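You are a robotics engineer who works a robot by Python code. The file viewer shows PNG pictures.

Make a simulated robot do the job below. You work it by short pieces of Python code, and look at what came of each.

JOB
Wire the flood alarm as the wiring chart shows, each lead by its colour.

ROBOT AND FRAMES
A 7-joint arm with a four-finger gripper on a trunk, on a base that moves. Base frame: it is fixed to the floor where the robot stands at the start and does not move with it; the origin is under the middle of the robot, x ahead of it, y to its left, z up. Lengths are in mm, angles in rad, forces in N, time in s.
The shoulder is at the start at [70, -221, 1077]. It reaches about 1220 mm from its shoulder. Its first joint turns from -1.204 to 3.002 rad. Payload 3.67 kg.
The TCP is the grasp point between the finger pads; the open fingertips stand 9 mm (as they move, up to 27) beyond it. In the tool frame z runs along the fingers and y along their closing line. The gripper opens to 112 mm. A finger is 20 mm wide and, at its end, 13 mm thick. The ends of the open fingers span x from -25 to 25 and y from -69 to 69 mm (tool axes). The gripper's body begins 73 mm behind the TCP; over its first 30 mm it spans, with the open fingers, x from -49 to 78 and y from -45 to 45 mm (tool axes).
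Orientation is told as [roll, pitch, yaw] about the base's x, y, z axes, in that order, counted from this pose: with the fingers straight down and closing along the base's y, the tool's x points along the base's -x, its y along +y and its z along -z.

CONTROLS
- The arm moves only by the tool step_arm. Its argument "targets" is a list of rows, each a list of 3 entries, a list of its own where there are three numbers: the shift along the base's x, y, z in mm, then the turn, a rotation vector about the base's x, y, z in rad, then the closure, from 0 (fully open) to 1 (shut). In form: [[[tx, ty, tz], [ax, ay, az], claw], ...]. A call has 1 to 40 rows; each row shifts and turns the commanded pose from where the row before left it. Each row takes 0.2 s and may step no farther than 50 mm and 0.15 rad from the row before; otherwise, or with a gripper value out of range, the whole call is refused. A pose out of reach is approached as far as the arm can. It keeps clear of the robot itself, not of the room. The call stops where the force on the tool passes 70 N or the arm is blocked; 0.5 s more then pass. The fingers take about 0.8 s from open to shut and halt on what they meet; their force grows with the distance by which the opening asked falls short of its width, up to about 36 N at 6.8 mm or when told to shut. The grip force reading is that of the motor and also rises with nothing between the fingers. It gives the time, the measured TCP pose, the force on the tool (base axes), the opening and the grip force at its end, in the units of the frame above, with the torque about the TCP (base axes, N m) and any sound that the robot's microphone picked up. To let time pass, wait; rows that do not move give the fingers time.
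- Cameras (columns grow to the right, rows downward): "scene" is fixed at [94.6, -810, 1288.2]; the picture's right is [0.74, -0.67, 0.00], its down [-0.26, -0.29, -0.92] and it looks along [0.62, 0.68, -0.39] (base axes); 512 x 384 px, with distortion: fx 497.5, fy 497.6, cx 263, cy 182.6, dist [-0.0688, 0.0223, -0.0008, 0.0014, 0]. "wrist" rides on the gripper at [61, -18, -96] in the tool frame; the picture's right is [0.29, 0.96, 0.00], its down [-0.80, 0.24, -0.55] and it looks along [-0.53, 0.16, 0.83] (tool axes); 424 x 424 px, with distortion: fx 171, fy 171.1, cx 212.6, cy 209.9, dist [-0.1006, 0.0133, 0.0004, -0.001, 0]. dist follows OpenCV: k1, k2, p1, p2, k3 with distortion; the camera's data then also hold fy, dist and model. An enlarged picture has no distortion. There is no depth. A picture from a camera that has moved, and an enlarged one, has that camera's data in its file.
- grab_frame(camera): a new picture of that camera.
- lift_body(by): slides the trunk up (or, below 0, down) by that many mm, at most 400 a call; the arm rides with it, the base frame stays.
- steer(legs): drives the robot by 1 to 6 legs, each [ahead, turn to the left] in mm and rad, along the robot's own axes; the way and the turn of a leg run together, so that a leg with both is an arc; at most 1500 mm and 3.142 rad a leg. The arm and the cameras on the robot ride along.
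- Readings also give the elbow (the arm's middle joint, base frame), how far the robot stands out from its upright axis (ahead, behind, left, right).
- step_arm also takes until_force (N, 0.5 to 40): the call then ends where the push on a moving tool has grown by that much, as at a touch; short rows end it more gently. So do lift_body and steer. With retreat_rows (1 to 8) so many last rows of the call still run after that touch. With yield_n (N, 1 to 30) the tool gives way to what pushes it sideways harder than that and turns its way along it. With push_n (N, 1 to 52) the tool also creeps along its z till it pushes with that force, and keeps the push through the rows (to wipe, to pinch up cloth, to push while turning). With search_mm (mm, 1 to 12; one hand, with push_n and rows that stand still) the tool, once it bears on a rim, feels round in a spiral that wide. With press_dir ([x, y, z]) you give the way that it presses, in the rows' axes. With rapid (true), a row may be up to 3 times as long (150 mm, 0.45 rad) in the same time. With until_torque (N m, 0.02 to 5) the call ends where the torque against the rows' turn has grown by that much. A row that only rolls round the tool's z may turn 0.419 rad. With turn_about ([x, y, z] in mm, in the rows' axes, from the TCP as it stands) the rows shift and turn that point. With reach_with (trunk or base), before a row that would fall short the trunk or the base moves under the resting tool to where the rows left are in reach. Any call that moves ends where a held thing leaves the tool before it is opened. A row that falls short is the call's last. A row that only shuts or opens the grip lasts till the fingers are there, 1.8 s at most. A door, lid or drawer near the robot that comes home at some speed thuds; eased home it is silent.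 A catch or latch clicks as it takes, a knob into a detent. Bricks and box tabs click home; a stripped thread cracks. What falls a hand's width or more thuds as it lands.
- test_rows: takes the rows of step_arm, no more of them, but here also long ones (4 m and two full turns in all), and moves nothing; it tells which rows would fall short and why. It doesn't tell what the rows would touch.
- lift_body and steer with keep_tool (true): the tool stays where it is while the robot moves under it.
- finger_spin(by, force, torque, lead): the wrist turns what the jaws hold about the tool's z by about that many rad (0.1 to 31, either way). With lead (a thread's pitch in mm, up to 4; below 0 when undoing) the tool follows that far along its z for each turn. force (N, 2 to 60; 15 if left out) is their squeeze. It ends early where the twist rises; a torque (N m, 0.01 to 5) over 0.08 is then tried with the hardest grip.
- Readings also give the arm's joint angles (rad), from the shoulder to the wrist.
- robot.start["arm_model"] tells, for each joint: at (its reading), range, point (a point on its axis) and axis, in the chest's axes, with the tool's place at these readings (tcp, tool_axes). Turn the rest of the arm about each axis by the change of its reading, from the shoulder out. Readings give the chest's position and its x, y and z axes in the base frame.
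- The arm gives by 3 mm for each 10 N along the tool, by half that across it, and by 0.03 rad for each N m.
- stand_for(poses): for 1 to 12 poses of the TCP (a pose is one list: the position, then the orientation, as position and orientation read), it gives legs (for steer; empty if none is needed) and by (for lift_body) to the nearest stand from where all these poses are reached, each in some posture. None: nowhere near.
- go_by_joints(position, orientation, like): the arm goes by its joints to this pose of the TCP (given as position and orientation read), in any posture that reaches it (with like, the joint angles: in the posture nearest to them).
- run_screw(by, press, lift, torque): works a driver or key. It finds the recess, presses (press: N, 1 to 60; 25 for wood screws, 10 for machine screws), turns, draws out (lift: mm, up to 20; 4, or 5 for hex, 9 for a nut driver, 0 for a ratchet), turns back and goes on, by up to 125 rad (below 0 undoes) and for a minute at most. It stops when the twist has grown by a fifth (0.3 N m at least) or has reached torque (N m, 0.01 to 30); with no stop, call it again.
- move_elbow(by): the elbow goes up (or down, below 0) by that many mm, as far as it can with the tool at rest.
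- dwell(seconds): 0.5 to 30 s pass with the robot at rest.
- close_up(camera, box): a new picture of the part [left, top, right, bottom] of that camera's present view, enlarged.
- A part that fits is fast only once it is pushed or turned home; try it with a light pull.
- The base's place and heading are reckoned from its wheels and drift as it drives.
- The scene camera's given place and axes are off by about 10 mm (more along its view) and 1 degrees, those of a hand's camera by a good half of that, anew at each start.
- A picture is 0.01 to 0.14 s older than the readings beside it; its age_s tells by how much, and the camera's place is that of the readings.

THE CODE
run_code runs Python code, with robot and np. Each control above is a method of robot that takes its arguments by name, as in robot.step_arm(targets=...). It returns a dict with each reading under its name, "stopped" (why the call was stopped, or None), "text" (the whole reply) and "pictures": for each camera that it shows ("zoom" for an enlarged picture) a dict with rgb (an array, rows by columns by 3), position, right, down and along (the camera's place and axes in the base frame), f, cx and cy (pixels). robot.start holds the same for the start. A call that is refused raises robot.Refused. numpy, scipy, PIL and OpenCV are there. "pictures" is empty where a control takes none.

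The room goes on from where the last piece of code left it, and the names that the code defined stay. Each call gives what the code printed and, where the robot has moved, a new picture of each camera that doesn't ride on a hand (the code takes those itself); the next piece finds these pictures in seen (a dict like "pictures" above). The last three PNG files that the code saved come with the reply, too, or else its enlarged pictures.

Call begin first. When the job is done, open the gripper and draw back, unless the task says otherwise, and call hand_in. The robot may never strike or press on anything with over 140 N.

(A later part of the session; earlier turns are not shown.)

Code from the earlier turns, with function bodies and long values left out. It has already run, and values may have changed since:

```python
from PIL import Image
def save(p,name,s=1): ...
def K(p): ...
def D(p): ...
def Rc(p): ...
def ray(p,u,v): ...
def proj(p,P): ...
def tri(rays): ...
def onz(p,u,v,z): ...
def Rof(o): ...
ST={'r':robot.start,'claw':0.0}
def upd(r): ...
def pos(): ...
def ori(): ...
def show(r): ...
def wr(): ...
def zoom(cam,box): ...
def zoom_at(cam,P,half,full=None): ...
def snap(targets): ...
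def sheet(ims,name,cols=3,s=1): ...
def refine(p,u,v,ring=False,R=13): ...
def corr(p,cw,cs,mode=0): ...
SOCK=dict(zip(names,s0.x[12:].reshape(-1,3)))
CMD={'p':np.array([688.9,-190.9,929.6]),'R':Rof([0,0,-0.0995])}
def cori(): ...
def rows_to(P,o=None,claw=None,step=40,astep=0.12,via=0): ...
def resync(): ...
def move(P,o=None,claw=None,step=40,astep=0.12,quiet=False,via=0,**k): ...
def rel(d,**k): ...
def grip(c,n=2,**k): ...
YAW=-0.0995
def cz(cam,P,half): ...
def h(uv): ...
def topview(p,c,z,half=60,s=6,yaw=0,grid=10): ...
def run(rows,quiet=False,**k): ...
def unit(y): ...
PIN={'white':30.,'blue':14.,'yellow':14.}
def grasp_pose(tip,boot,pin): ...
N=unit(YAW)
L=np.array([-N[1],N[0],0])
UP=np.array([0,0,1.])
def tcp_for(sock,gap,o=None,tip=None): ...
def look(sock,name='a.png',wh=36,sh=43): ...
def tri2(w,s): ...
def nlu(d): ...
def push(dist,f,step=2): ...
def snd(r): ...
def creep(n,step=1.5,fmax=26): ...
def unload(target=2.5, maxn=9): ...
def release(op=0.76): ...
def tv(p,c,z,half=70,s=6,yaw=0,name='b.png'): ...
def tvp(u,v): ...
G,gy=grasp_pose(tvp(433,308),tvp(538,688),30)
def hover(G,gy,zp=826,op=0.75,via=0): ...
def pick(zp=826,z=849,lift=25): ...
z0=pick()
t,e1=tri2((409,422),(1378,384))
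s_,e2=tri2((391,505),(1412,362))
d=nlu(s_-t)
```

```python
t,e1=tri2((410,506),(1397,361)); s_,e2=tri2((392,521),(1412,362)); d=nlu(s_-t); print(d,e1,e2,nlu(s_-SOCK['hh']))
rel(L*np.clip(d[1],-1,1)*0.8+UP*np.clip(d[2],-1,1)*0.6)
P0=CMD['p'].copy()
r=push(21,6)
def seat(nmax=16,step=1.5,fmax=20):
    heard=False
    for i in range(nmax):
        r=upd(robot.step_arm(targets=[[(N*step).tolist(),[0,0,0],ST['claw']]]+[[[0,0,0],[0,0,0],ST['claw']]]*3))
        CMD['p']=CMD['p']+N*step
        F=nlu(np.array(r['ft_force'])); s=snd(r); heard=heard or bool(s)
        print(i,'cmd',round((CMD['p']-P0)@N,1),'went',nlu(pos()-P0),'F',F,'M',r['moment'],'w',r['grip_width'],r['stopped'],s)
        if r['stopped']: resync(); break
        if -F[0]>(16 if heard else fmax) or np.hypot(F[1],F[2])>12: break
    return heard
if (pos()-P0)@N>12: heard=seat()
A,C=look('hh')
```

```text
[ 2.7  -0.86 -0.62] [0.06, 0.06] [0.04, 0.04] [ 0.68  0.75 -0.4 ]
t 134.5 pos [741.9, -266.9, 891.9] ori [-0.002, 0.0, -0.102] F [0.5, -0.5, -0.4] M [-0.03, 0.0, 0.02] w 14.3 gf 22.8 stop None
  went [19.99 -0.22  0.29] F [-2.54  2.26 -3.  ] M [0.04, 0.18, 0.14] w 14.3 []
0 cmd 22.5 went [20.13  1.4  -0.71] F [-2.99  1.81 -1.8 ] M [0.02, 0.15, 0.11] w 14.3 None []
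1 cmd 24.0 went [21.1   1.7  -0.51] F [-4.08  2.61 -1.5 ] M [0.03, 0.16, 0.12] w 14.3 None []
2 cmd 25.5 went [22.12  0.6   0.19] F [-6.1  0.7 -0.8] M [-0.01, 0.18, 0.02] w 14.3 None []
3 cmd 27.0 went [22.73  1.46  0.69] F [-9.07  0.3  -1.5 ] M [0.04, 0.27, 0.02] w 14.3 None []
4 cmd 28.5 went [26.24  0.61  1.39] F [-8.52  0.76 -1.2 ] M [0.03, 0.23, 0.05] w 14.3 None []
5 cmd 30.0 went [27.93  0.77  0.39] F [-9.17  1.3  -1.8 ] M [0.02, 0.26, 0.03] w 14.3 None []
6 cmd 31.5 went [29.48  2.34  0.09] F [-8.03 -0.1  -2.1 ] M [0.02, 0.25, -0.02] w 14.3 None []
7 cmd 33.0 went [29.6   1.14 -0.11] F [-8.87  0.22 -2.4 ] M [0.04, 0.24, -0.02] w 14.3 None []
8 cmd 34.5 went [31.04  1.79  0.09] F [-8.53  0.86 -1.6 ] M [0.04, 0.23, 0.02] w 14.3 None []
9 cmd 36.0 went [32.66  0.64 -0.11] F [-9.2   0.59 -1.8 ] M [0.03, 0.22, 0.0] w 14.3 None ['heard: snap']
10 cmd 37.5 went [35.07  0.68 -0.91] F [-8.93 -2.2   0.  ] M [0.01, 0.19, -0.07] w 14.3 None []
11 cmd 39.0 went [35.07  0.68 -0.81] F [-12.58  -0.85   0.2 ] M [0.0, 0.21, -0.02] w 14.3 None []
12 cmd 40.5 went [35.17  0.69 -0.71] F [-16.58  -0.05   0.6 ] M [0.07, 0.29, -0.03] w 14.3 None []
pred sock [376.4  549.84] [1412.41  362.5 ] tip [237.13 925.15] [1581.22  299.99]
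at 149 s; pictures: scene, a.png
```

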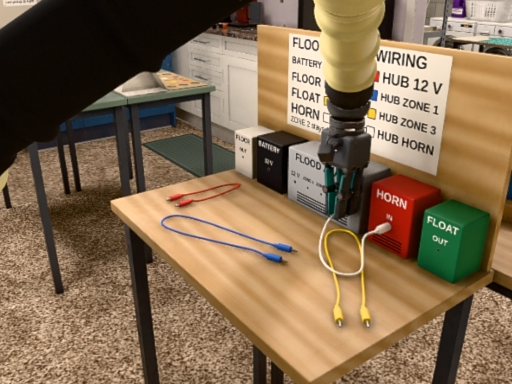

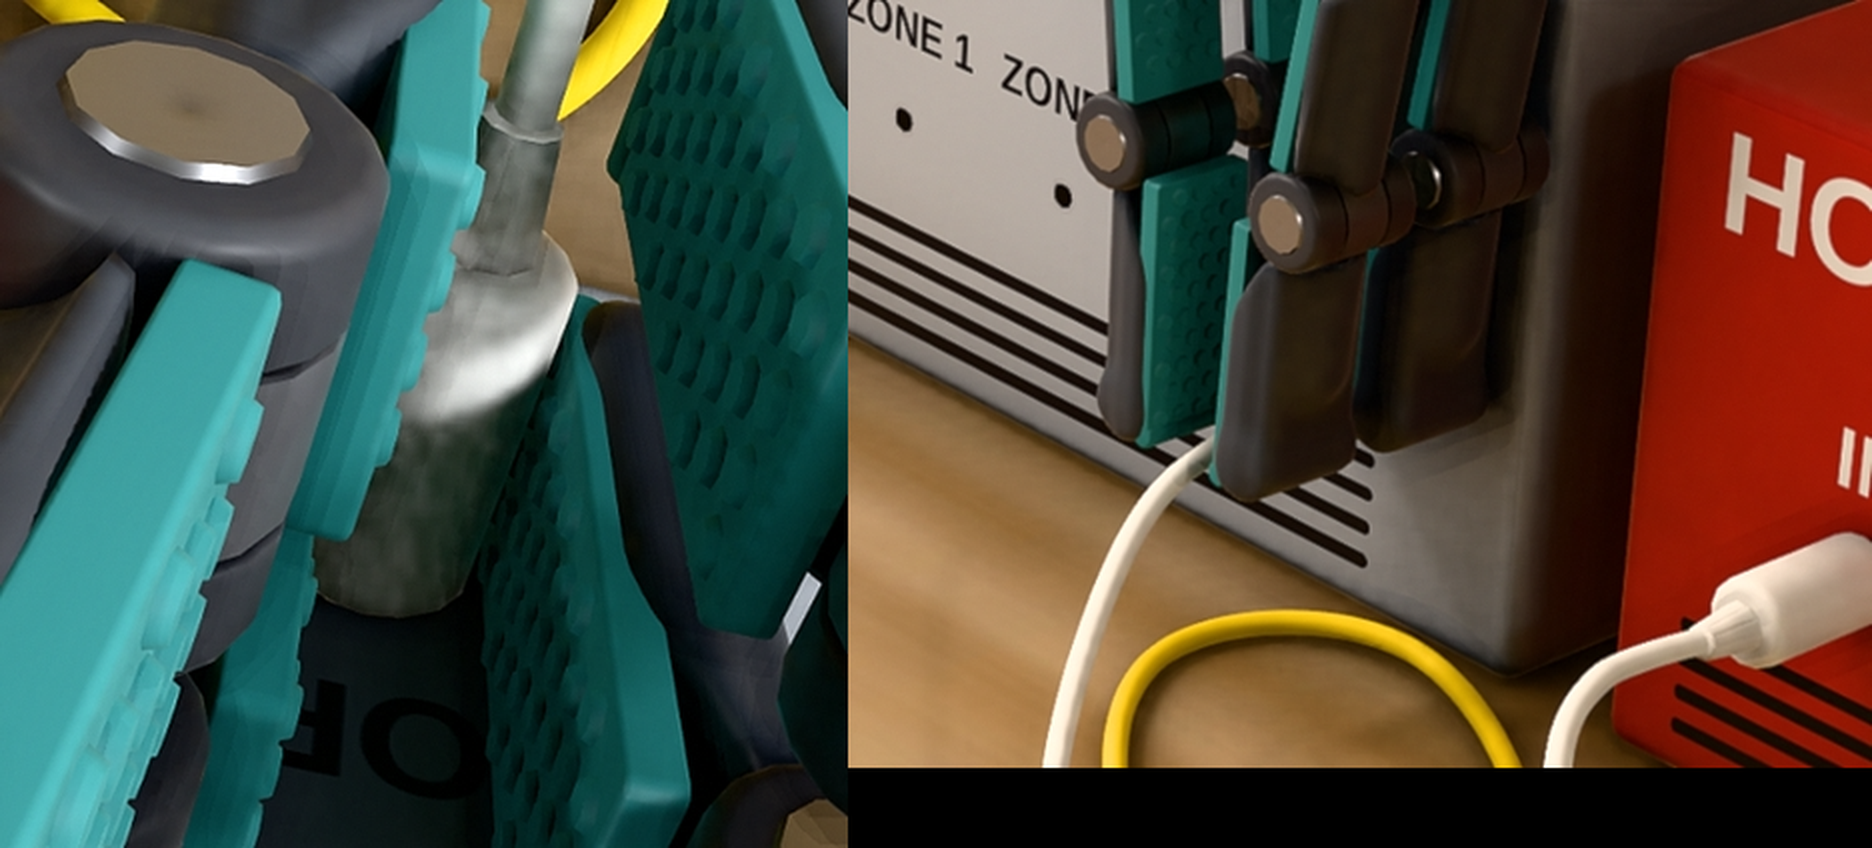

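```python
unload(); release()
move([700,-100,960],[0,0,YAW],claw=0.3)
C=cz('scene',(SOCK['horn']+SOCK['hh'])/2-N*25,43); save(C,'a.png',1.6)
move([690,50,940],[0,0,YAW]); upd(robot.dwell(seconds=0.5))
A=cz('wrist',[630,70,826],70); tv(A,[630,70],825,70,6,0)
C=cz('scene',[630,70,826],43); save(C,'c.png',2)
for y in (3.0,-3.0): print(robot.test_rows(targets=[[[-20,20,-80],[0,0,y],0.3]])['text'])
print(ST['r']['text'])
```

```text
back cmd 38.0 went [35.17  0.69 -0.91] F [-10.63  -1.26  -0.6 ] []
  back cmd 35.5 went [35.06  0.78 -1.01] F [-2.81 -2.09 -2.  ] []
  back cmd 34.2 went [34.97  0.67 -1.11] F [ 1.15 -0.49 -1.6 ] []
  back cmd 33.7 went [34.88  0.56 -1.21] F [ 3.62  0.96 -2.  ] []
t 154.4 pos [775.2, -268.6, 893.1] ori [-0.001, 0.001, -0.102] F [0.2, 0.0, 0.2] M [0.0, -0.02, 0.01] w 27.0 gf 0.0 stop None
t 156.3 pos [771.5, -268.3, 930.1] ori [-0.001, 0.001, -0.102] F [-0.5, 0.0, -0.7] M [-0.01, 0.0, 0.01] w 27.0 gf 0.1 stop None
t 157.1 pos [732.5, -266.1, 947.9] ori [-0.001, -0.001, -0.102] F [0.7, -0.4, 0.6] M [-0.02, 0.01, -0.03] w 27.0 gf 0.0 stop None
t 158.5 pos [699.1, -98.7, 960.2] ori [-0.003, -0.001, -0.102] F [-0.3, -0.9, -1.0] M [0.01, -0.03, 0.01] w 77.8 gf 0.0 stop None
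t 159.9 pos [691.3, 50.6, 940.6] ori [-0.003, 0.001, -0.102] F [0.5, -0.2, 0.2] M [-0.02, 0.0, -0.02] w 77.8 gf 0.2 stop None
every row is in reach
would fall short: row 1 (row 1: the arm would meet the robot's body; short by 17.0 mm and 0.593 rad; another posture of the arm reaches the last pose; with reach_with the robot looks for a place from which the rows are in reach)
time_s: 160.4
position: [691.3, 50.7, 940.6]
orientation: [-0.001, 0.001, -0.102]
ft_force: [0.1, 1.6, -0.7]
mean force: [0.12, -0.02, -0.04]
moment: [-0.02, 0.01, 0.02]
grip_width: 77.8
gripper_force: 0.0
joint angles: [2.339, 0.171, 0.764, 1.789, -0.794, -0.958, 1.136]
elbow: [461.2, -287.8, 1416.2]
trunk travel left (down, up): [-525.0, 315.0]
robot x, y, heading: [1.7, -0.0, -0.0]
stands out: [755.0, 280.0, 300.0, 367.0]
chest position: [-1.2, -1.2, 1076.0]
chest axes: [[1.0, 0.0002, -0.0003], [-0.0002, 1.0, 0.0001], [0.0003, -0.0001, 1.0]]
at 160 s; pictures: scene, a.png, b.png, c.png
```

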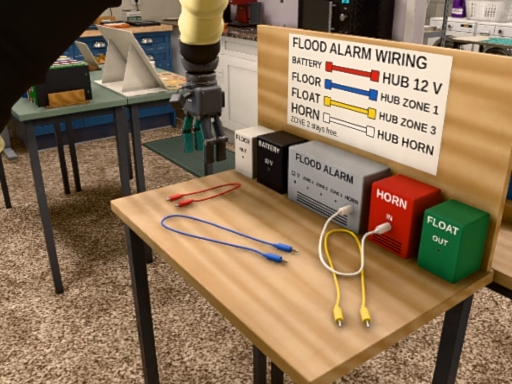

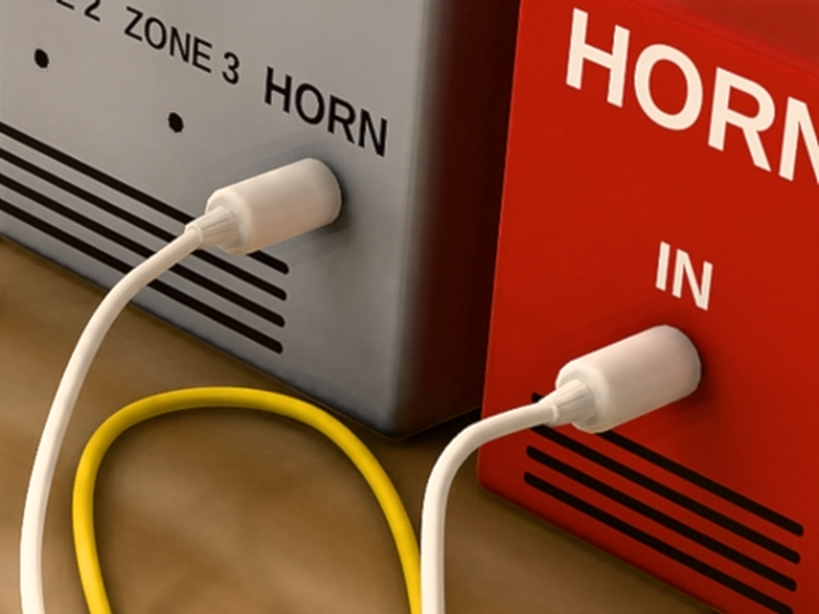

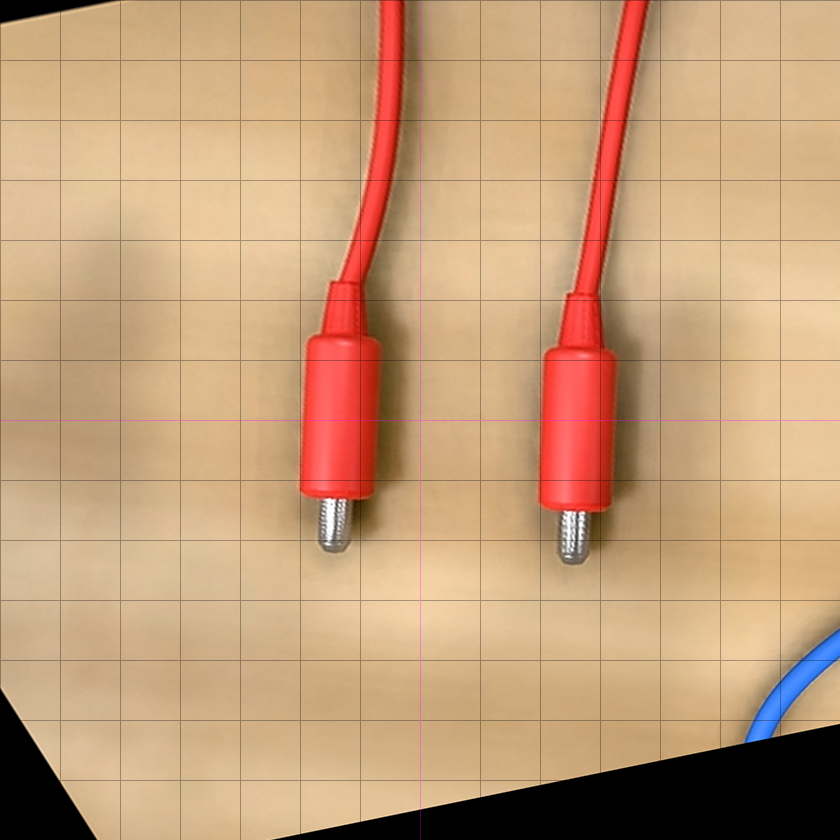

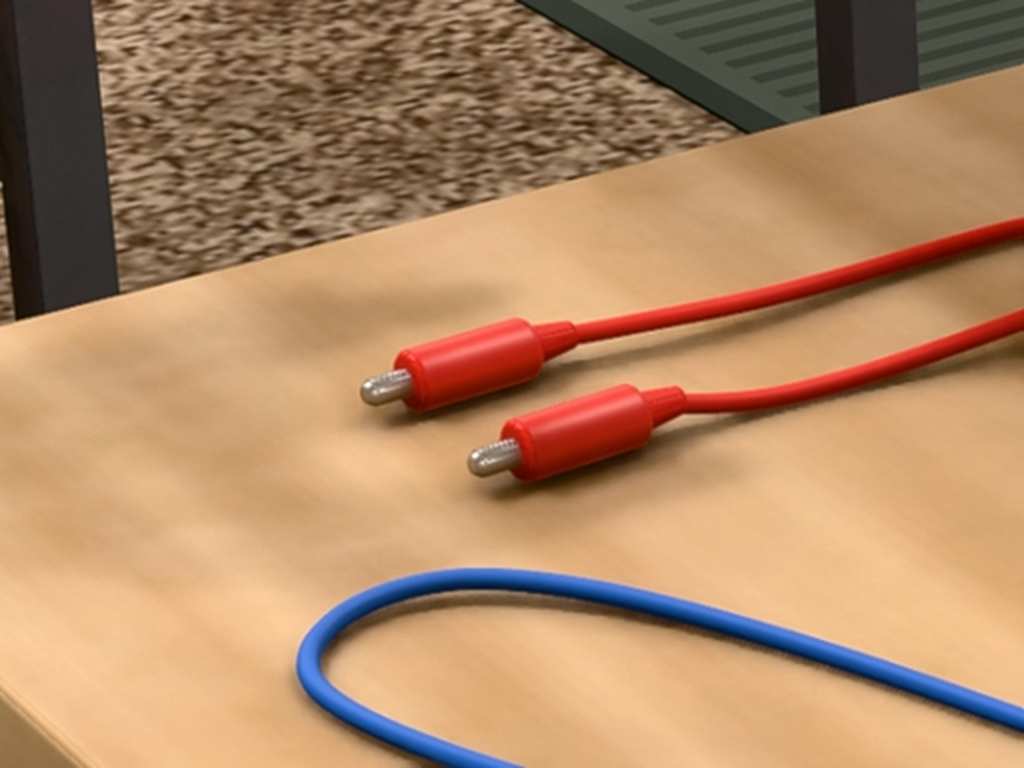

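```python
PIN['red']=9.5
G,gy=grasp_pose(tvp(334,552),tvp(347,282),9.5); print(G,gy)
R2=(tvp(572,563),tvp(584,294))
move([G[0],G[1],930],[0,0,gy],claw=0.75,via=1)
A=hover(G,gy,825); print(ST['r']['joint angles'])
```

```text
[647.45  82.43   0.  ] 3.093481660163006
t 166.2 pos [647.3, 82.1, 930.7] ori [-0.002, 0.0, 3.1] F [0.2, 0.5, 0.2] M [-0.01, 0.0, -0.02] w 27.9 gf 0.1 stop None
t 167.8 pos [646.2, 82.3, 875.2] ori [0.0, -0.001, 3.095] F [-0.2, -0.4, 0.0] M [-0.02, -0.01, -0.03] w 27.9 gf 0.1 stop None
[1.944, 0.339, 1.18, 1.873, -1.295, -1.229, -1.681]
at 168 s; pictures: scene, b.png
```

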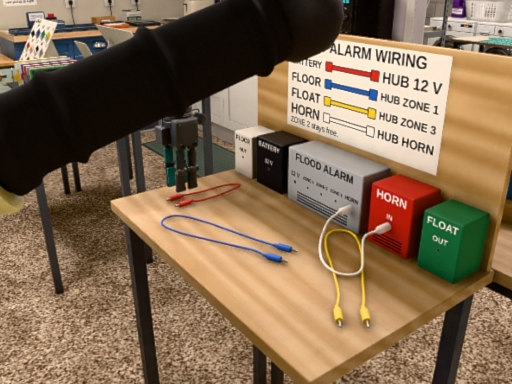

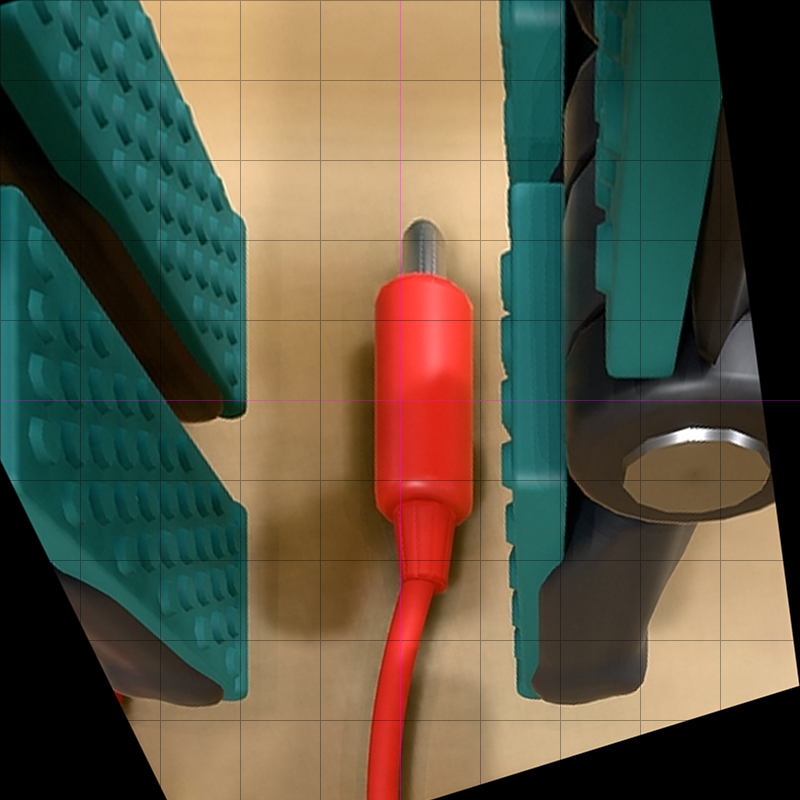

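```python
G,gy=grasp_pose(tvp(423,219),tvp(425,588),9.5); print(G,gy)
def pick(G,gy,zp=825,lift=25):
    move([G[0],G[1],856],[0,0,gy],step=8,quiet=True)
    r=move([G[0],G[1],845],step=1.5,until_force=2.5,claw=0.79)
    print('touch z',pos()[2])
    if pos()[2]>850.5: print('touched too early'); return False
    rel([0,0,0.7],quiet=True)
    Pp=CMD['p']+unit(gy)*20; Pp[2]=zp
    A0=cz('wrist',Pp,42)
    grip(0.86,quiet=True); r=grip(1.0,3)
    z0=CMD['p'][2]; A1=cz('wrist',Pp,42)
    rel([0,0,lift],step=10); upd(robot.dwell(seconds=0.5))
    A2=cz('wrist',Pp+UP*lift,42); C2=cz('scene',Pp+UP*lift,43)
    ST['pick']=(A0,A1,A2,C2)
    sheet([A0,A1,A2,C2],'a.png',2,1.3); return z0
z0=pick(G,gy)
```

```text
[644.1   85.63   0.  ] 3.0989016612895286
t 171.4 pos [644.1, 85.3, 847.7] ori [-0.001, 0.0, 3.095] F [-0.5, 0.0, 1.4] M [-0.03, -0.04, -0.04] w 23.2 gf 0.1 stop stopped in row 8: the force on the tool changed by as much as was asked; the commanded pose now lies on the row's line, as far along as the tool got
touch z 847.7
t 174.0 pos [645.2, 86.5, 848.7] ori [-0.001, -0.001, 3.095] F [0.3, -0.1, -0.5] M [-0.05, -0.03, -0.01] w 12.1 gf 36.0 stop None
t 175.0 pos [643.9, 86.7, 872.3] ori [-0.001, 0.0, 3.095] F [0.3, 0.1, -0.2] M [0.01, -0.03, -0.02] w 12.1 gf 36.4 stop None
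at 176 s; pictures: scene, a.png
```

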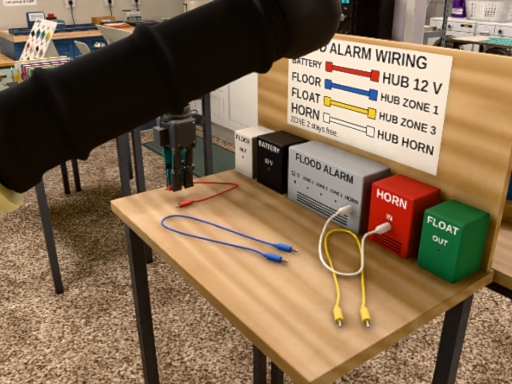

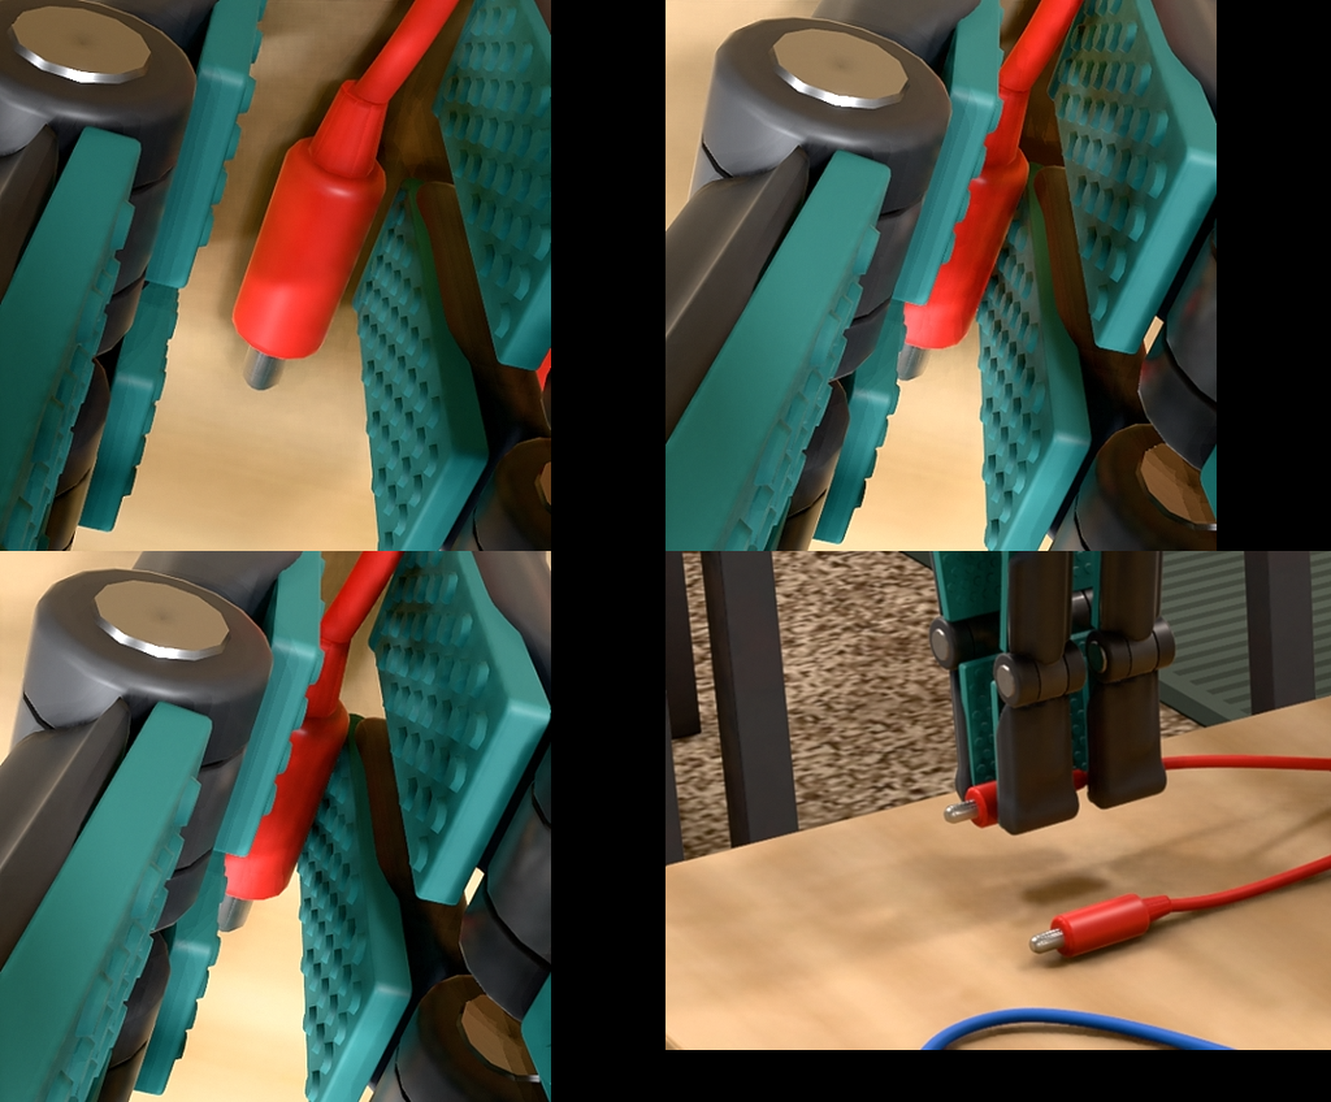

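```python
A0,A1,A2,C2=ST['pick']
def intool(P,z): return z['cmdR'].T@(P-z['cmd'])
t,e=tri([ray(A2,233/1.3,(924-551.2)/1.3),ray(C2,(947-665.6)/1.3,(814-551.2)/1.3)]); print(intool(t,A2),e,z0)
o,dv=ray(A2,233/1.3,(924-551.2)/1.3); print('wrist only',intool(o+dv*((A2['cmd'][2]-(z0-825))-o[2])/dv[2],A2))
TIP=np.array([-39.5,0,z0-824.5])
move([660,110,915],[0,0,2.4],step=15,astep=0.08,quiet=True)
move([705,115,925],[0,0,1.3],step=15,astep=0.08,quiet=True)
move([750,70,925],[0,0,0.2],step=15,astep=0.08,quiet=True)
S1=zoom('scene',[130,130,330,280])
move([750,-30,920],[0,0,-0.4],step=15,astep=0.08,quiet=True)
S2=zoom('scene',[130,130,330,280])
move(tcp_for('hv',25),[0,0,YAW],step=15,astep=0.08); upd(robot.dwell(seconds=0.5))
S3=zoom('scene',[130,130,330,280])
sheet([S1,S2,S3],'b.png',3,1.2)
A,C=look('hv')
```

```text
[-36.89   0.03  22.55] [0.43, 0.43] 848.5488
wrist only [-38.26   0.01  23.56]
t 188.2 pos [755.2, -101.1, 892.8] ori [0.003, -0.002, -0.098] F [0.0, -0.1, -0.7] M [-0.01, 0.0, 0.02] w 11.9 gf 36.0 stop None
pred sock [393.2  512.78] [1406.14  367.73] tip [469.63 292.06] [1302.33  399.55]
at 189 s; pictures: scene, b.png, a.png
```

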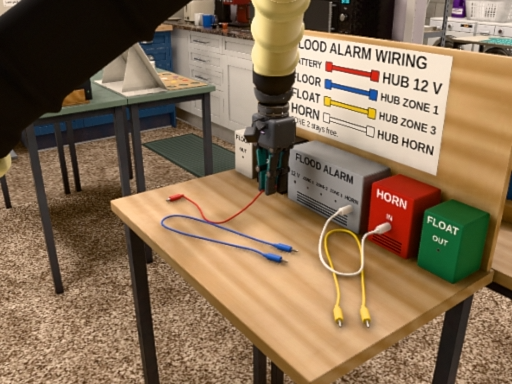

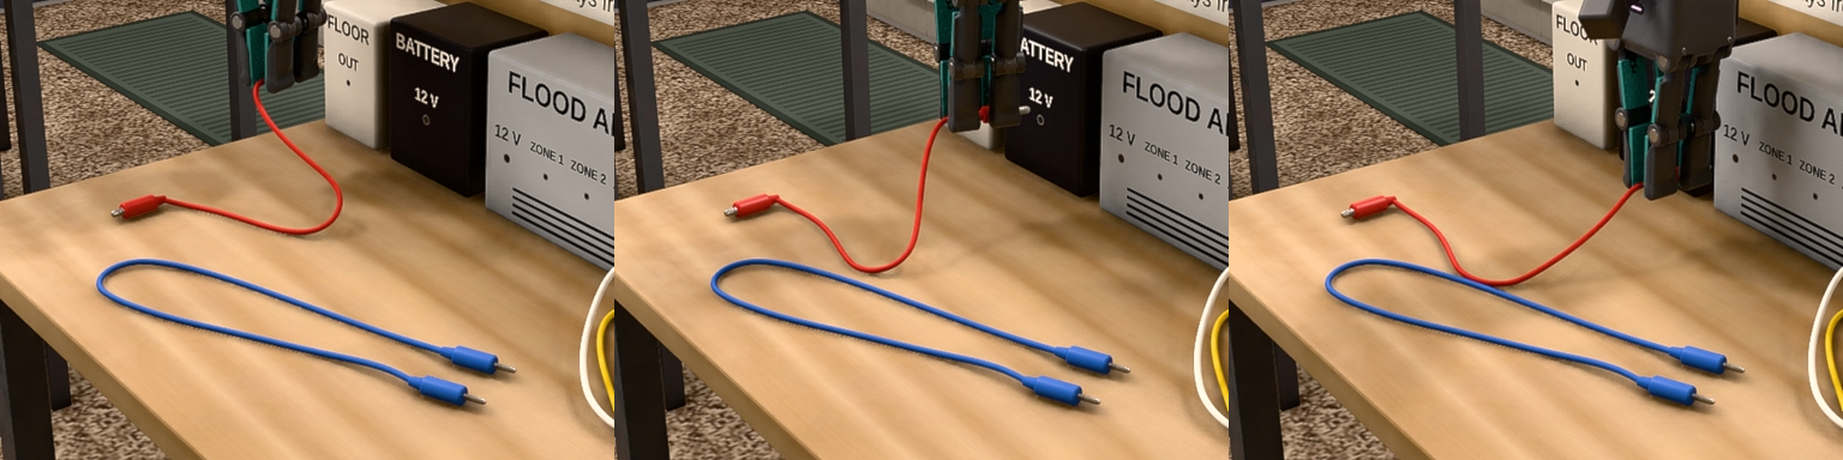

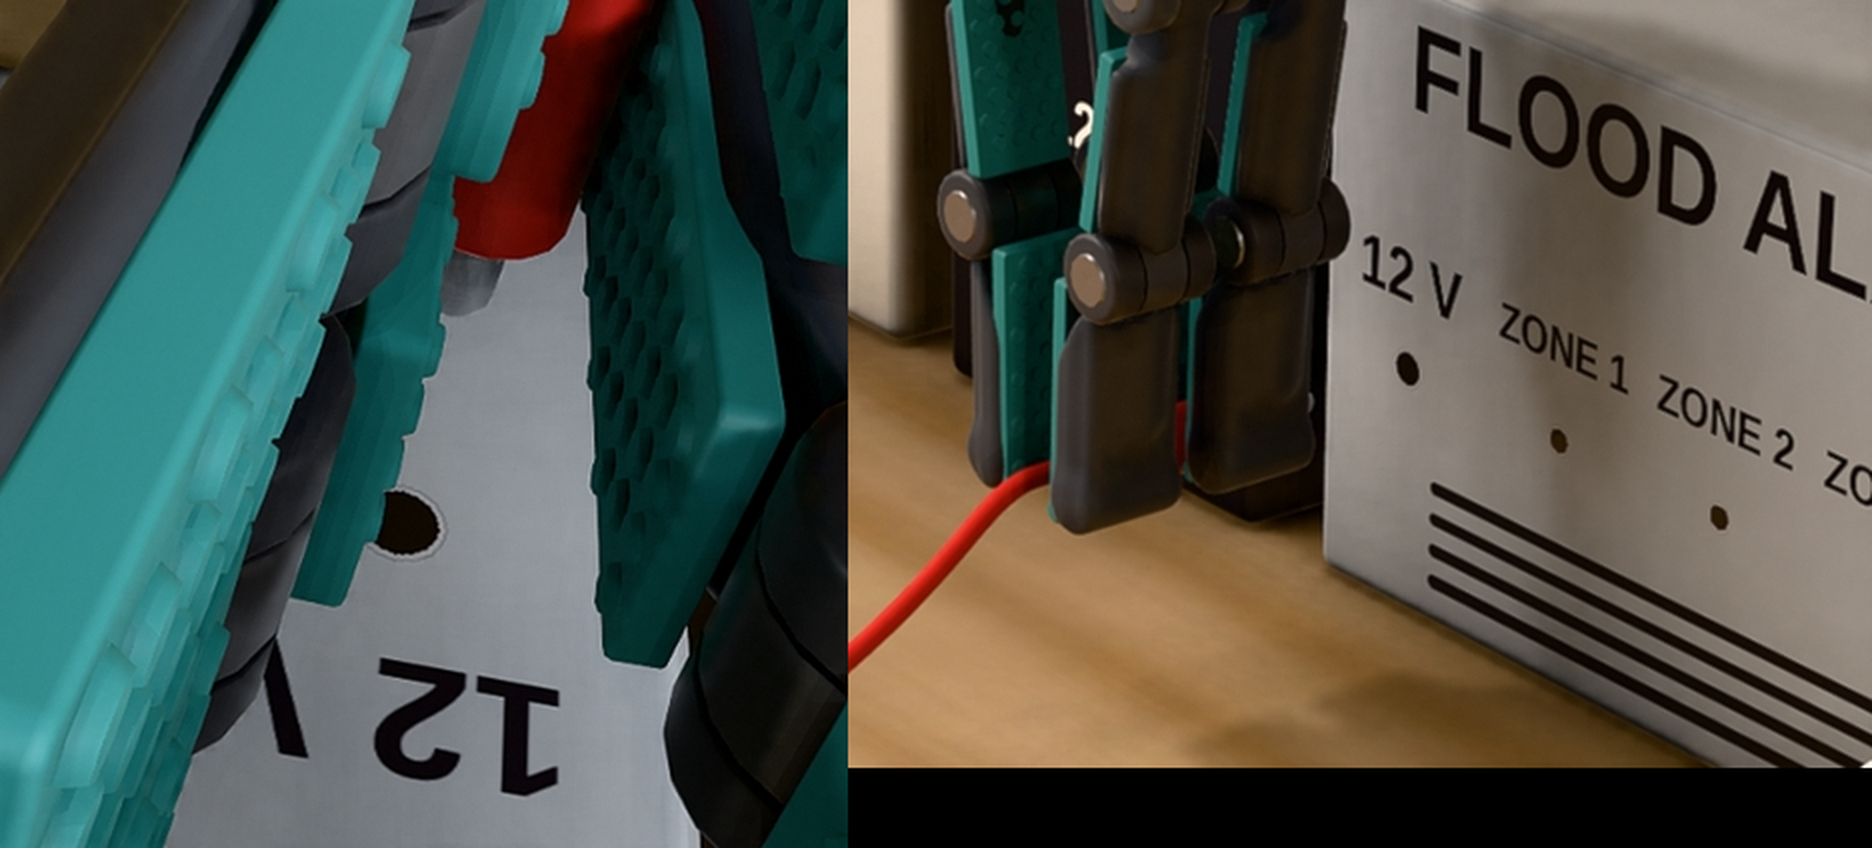

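```python
t,e1=tri2((460,304),(1310,403)); s_,e2=tri2((404,524),(1407,368)); d=nlu(s_-t); print(d,e1,e2,nlu(s_-SOCK['hv']),intool(t,A))
rel(L*np.clip(d[1],-2,2)+UP*np.clip(d[2],-1.5,1.5)+N*(d[0]-4),step=8); upd(robot.dwell(seconds=0.5))
A,C=look('hv')
```

```text
[24.47  1.7   0.18] [0.23, 0.23] [0.21, 0.21] [ 1.49  1.29 -0.67] [-41.39  -0.19  24.98]
t 189.7 pos [777.2, -101.5, 893.1] ori [0.003, -0.002, -0.1] F [0.4, -0.2, -0.4] M [0.0, 0.01, -0.05] w 11.9 gf 36.0 stop None
pred sock [385.96 521.43] [1406.14  367.73] tip [416.22 491.03] [1385.46  368.68]
at 190 s; pictures: scene, a.png
```

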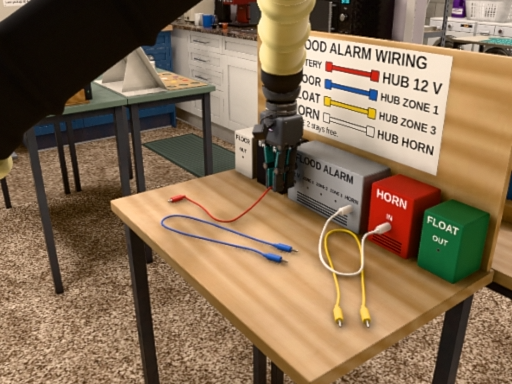

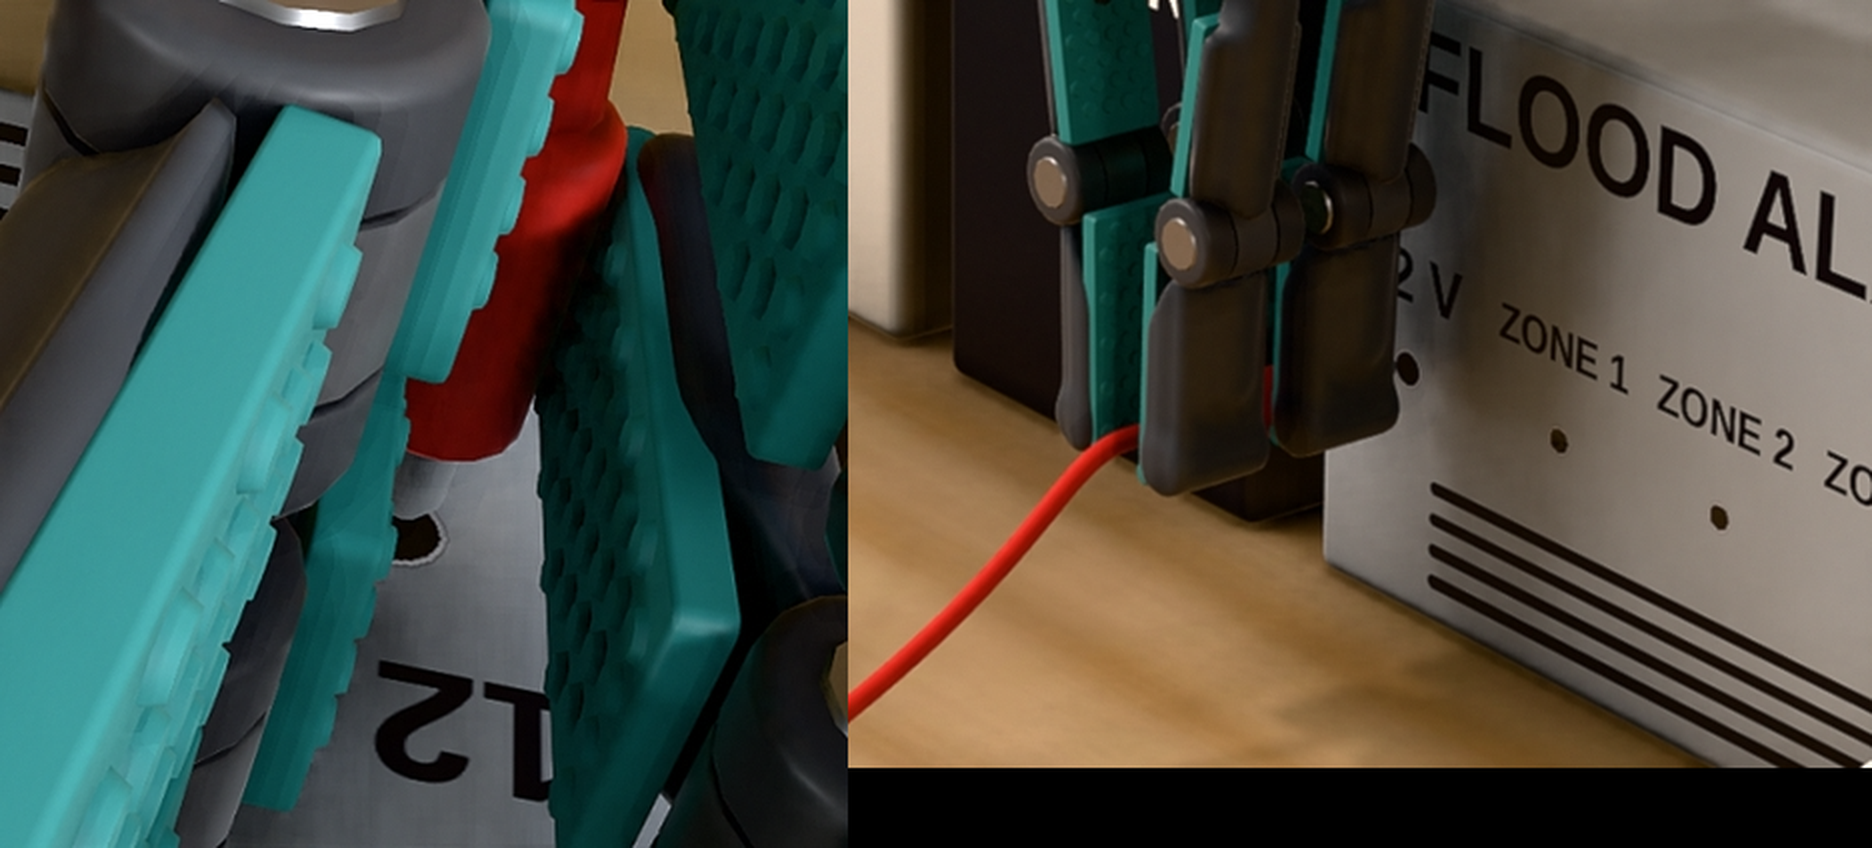

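```python
t,e1=tri2((411,505),(1396,367)); s_,e2=tri2((405,534),(1407,368)); d=nlu(s_-t); print(d,e1,e2)
rel(L*0.3+UP*-0.3,quiet=True)
P0=CMD['p'].copy()
heard=seat(16,fmax=15)
A,C=look('hv')
```

```text
[ 3.5   0.57 -1.05] [0.31, 0.31] [0.02, 0.02]
0 cmd 1.5 went [ 1.48 -0.19  0.24] F [ 0.47 -0.66 -0.7 ] M [-0.01, -0.04, -0.02] w 11.9 None []
1 cmd 3.0 went [ 2.63 -0.68 -1.66] F [ 0.06 -0.6  -1.  ] M [0.01, 0.01, 0.02] w 11.9 None []
2 cmd 4.5 went [ 3.44  0.3  -0.86] F [ 0.23 -0.28  0.4 ] M [0.01, 0.01, 0.0] w 11.9 None []
3 cmd 6.0 went [ 5.59 -0.08 -0.56] F [-1.56  1.55 -2.3 ] M [0.02, 0.07, 0.02] w 12.5 None []
4 cmd 7.5 went [ 6.08 -1.04 -0.26] F [-3.54 -1.76 -0.4 ] M [-0.03, 0.1, -0.04] w 12.5 None []
5 cmd 9.0 went [ 7.59  0.01 -0.96] F [-5.23  0.08 -0.2 ] M [0.01, 0.12, 0.02] w 12.5 None []
6 cmd 10.5 went [8.34 0.49 0.04] F [-5.98 -1.5  -1.9 ] M [0.0, 0.23, -0.02] w 12.5 None []
7 cmd 12.0 went [ 8.64  0.52 -0.26] F [-9.67 -1.77  1.1 ] M [0.0, 0.18, -0.04] w 12.5 None []
8 cmd 13.5 went [ 8.94  0.55 -0.16] F [-9.27 -1.73 -0.8 ] M [0.01, 0.27, -0.05] w 12.5 None []
9 cmd 15.0 went [12.36  0.49 -0.76] F [-8.62 -2.27 -1.5 ] M [0.0, 0.21, -0.08] w 12.5 None []
10 cmd 16.5 went [14.99  0.35 -1.26] F [-8.11 -1.31 -1.7 ] M [-0.02, 0.24, -0.09] w 12.5 None ['heard: snap']
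11 cmd 18.0 went [15.19  0.37 -1.26] F [-9.38 -1.64 -1.6 ] M [0.0, 0.24, -0.03] w 12.5 None []
12 cmd 19.5 went [15.29  0.38 -1.16] F [-15.43  -2.45  -1.  ] M [-0.02, 0.26, -0.07] w 12.5 None []
13 cmd 21.0 went [15.38  0.49 -1.06] F [-19.43  -3.65  -0.7 ] M [0.0, 0.37, -0.1] w 12.5 None []
pred sock [367.19 546.16] [1406.14  367.73] tip [330.79 727.21] [1470.03  342.06]
at 203 s; pictures: scene, a.png
```

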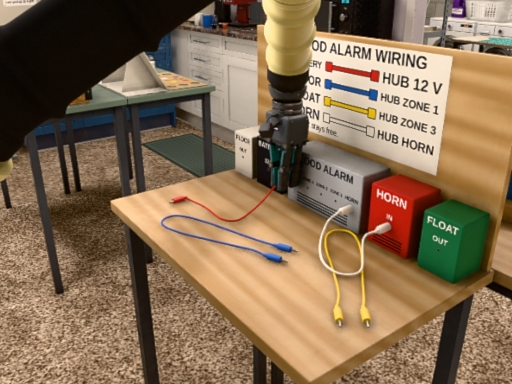

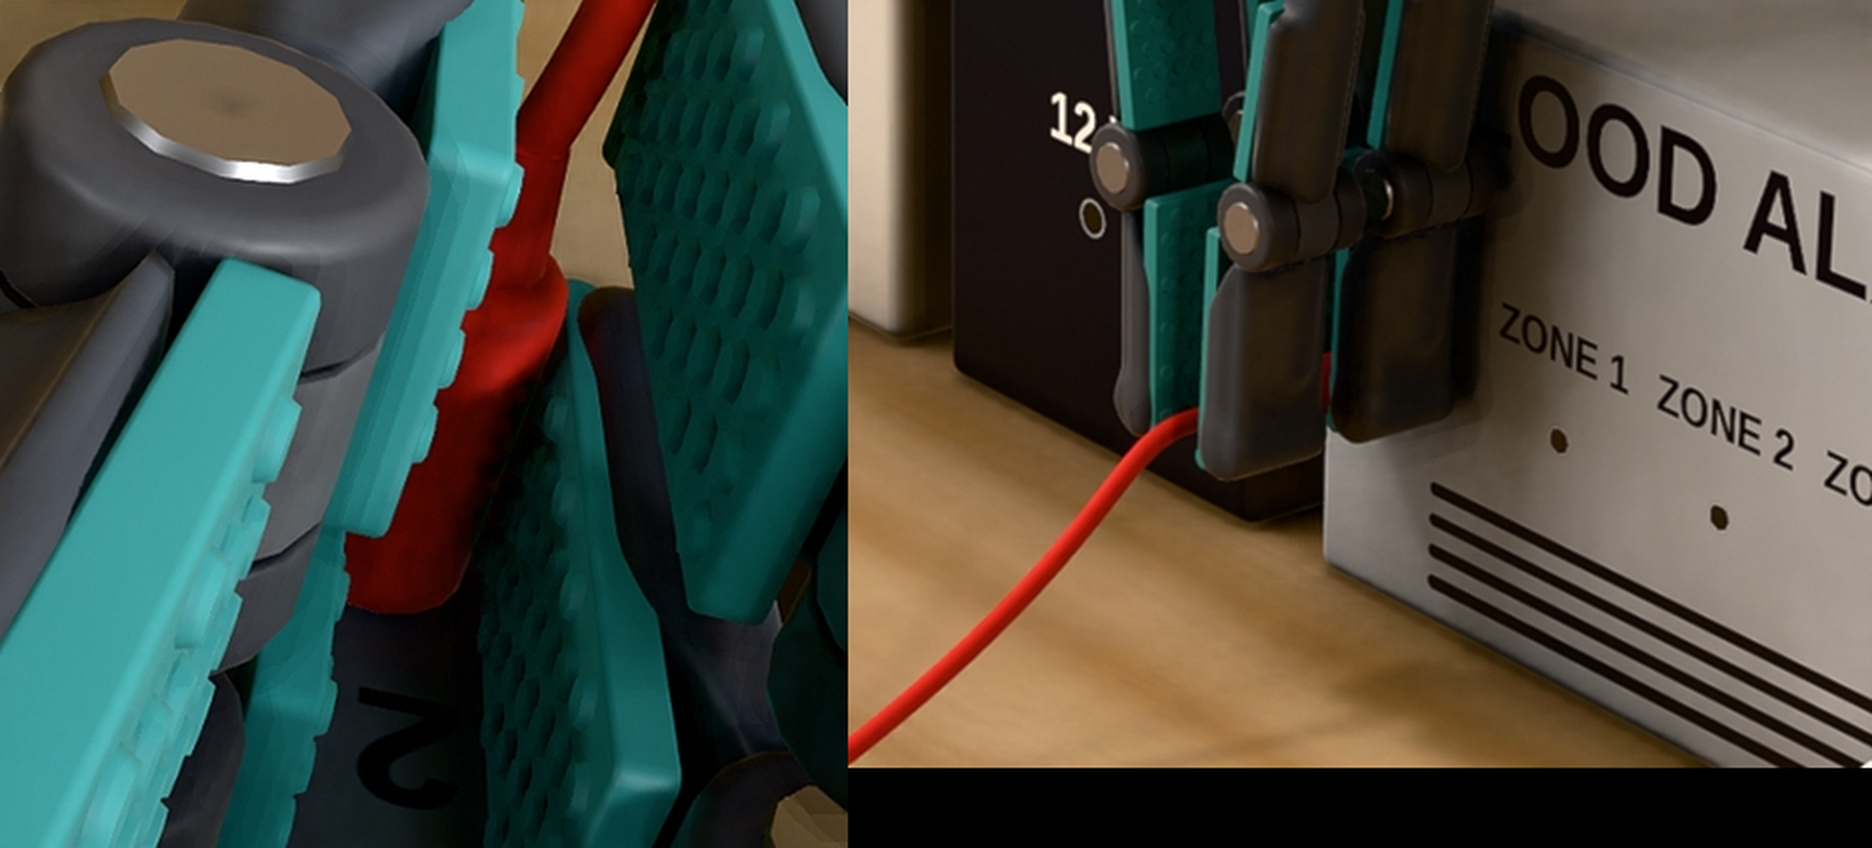

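```python
unload(); release(0.78)
move([660,30,940],[0,0,1.3],claw=0.4,quiet=True)
move([655,35,910],[0,0,3.0],via=1); upd(robot.dwell(seconds=0.5))
C=cz('scene',SOCK['hv']-N*25,43); save(C,'a.png',1.6)
A=cz('wrist',[630,35,825],70); tv(A,[630,35],825,70,6,0)
```

```text
back cmd 18.5 went [15.38  0.49 -1.16] F [-15.35  -2.24  -0.8 ] []
  back cmd 16.0 went [15.18  0.47 -1.36] F [-8.29 -2.54 -2.3 ] []
  back cmd 13.5 went [15.09  0.36 -1.56] F [ 2.1 -1.9 -2.1] []
  back cmd 13.0 went [15.08  0.46 -1.66] F [ 4.53 -2.06 -2.2 ] []
t 208.2 pos [790.4, -101.2, 892.0] ori [0.002, -0.002, -0.102] F [0.2, 0.5, -0.1] M [-0.02, 0.02, -0.01] w 24.6 gf 0.0 stop None
t 210.0 pos [786.8, -103.7, 928.2] ori [0.003, -0.002, -0.103] F [0.7, -0.3, 0.1] M [-0.01, -0.03, -0.04] w 24.6 gf 0.0 stop None
t 210.8 pos [745.8, -97.3, 948.0] ori [0.001, -0.004, -0.103] F [0.7, -0.2, 1.0] M [-0.02, 0.0, -0.01] w 24.6 gf 0.0 stop None
  !! off command by [-0.7  3.9  2.4] [-0.002, -0.001, 0.006]
t 217.0 pos [655.5, 34.7, 912.4] ori [0.0, -0.001, 3.003] F [0.4, 0.1, -0.5] M [-0.01, 0.0, 0.0] w 66.9 gf 0.1 stop None
at 217 s; pictures: scene, a.png, b.png
```

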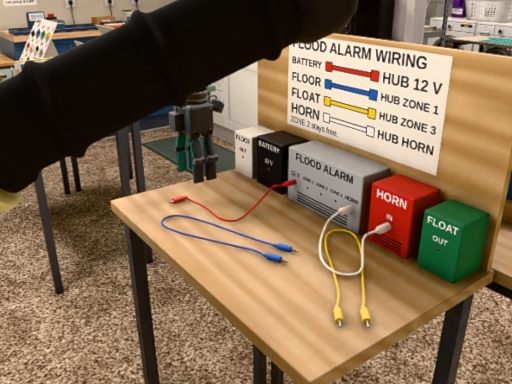

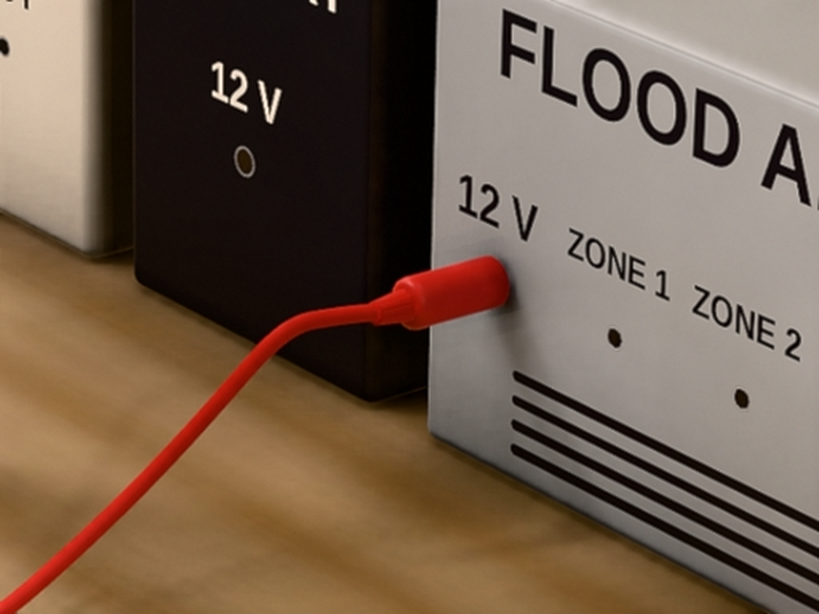

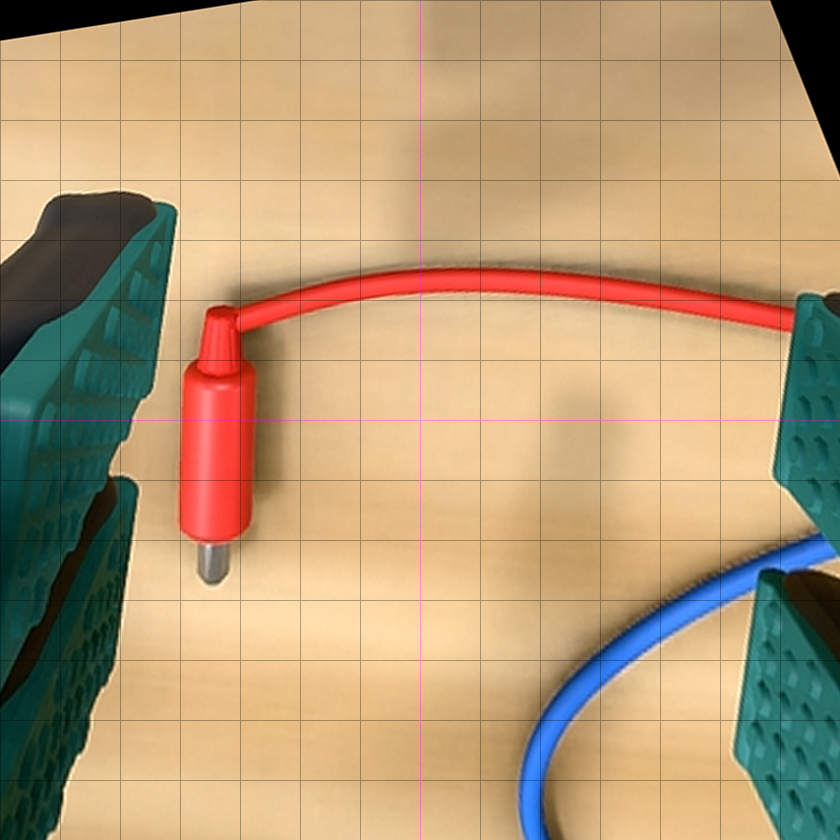

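```python
tip,boot=tvp(212,583),tvp(222,310)
G,gy=grasp_pose(tip,boot,9.5+9); print(G,gy)
A=hover(G,gy,825,op=0.76)
```

```text
[651.3   67.89   0.  ] 3.104978986684133
t 219.6 pos [651.5, 65.9, 874.9] ori [-0.003, -0.001, 3.105] F [-0.9, -0.4, 0.5] M [0.04, -0.03, -0.01] w 26.6 gf 0.0 stop None
at 220 s; pictures: scene, b.png
```

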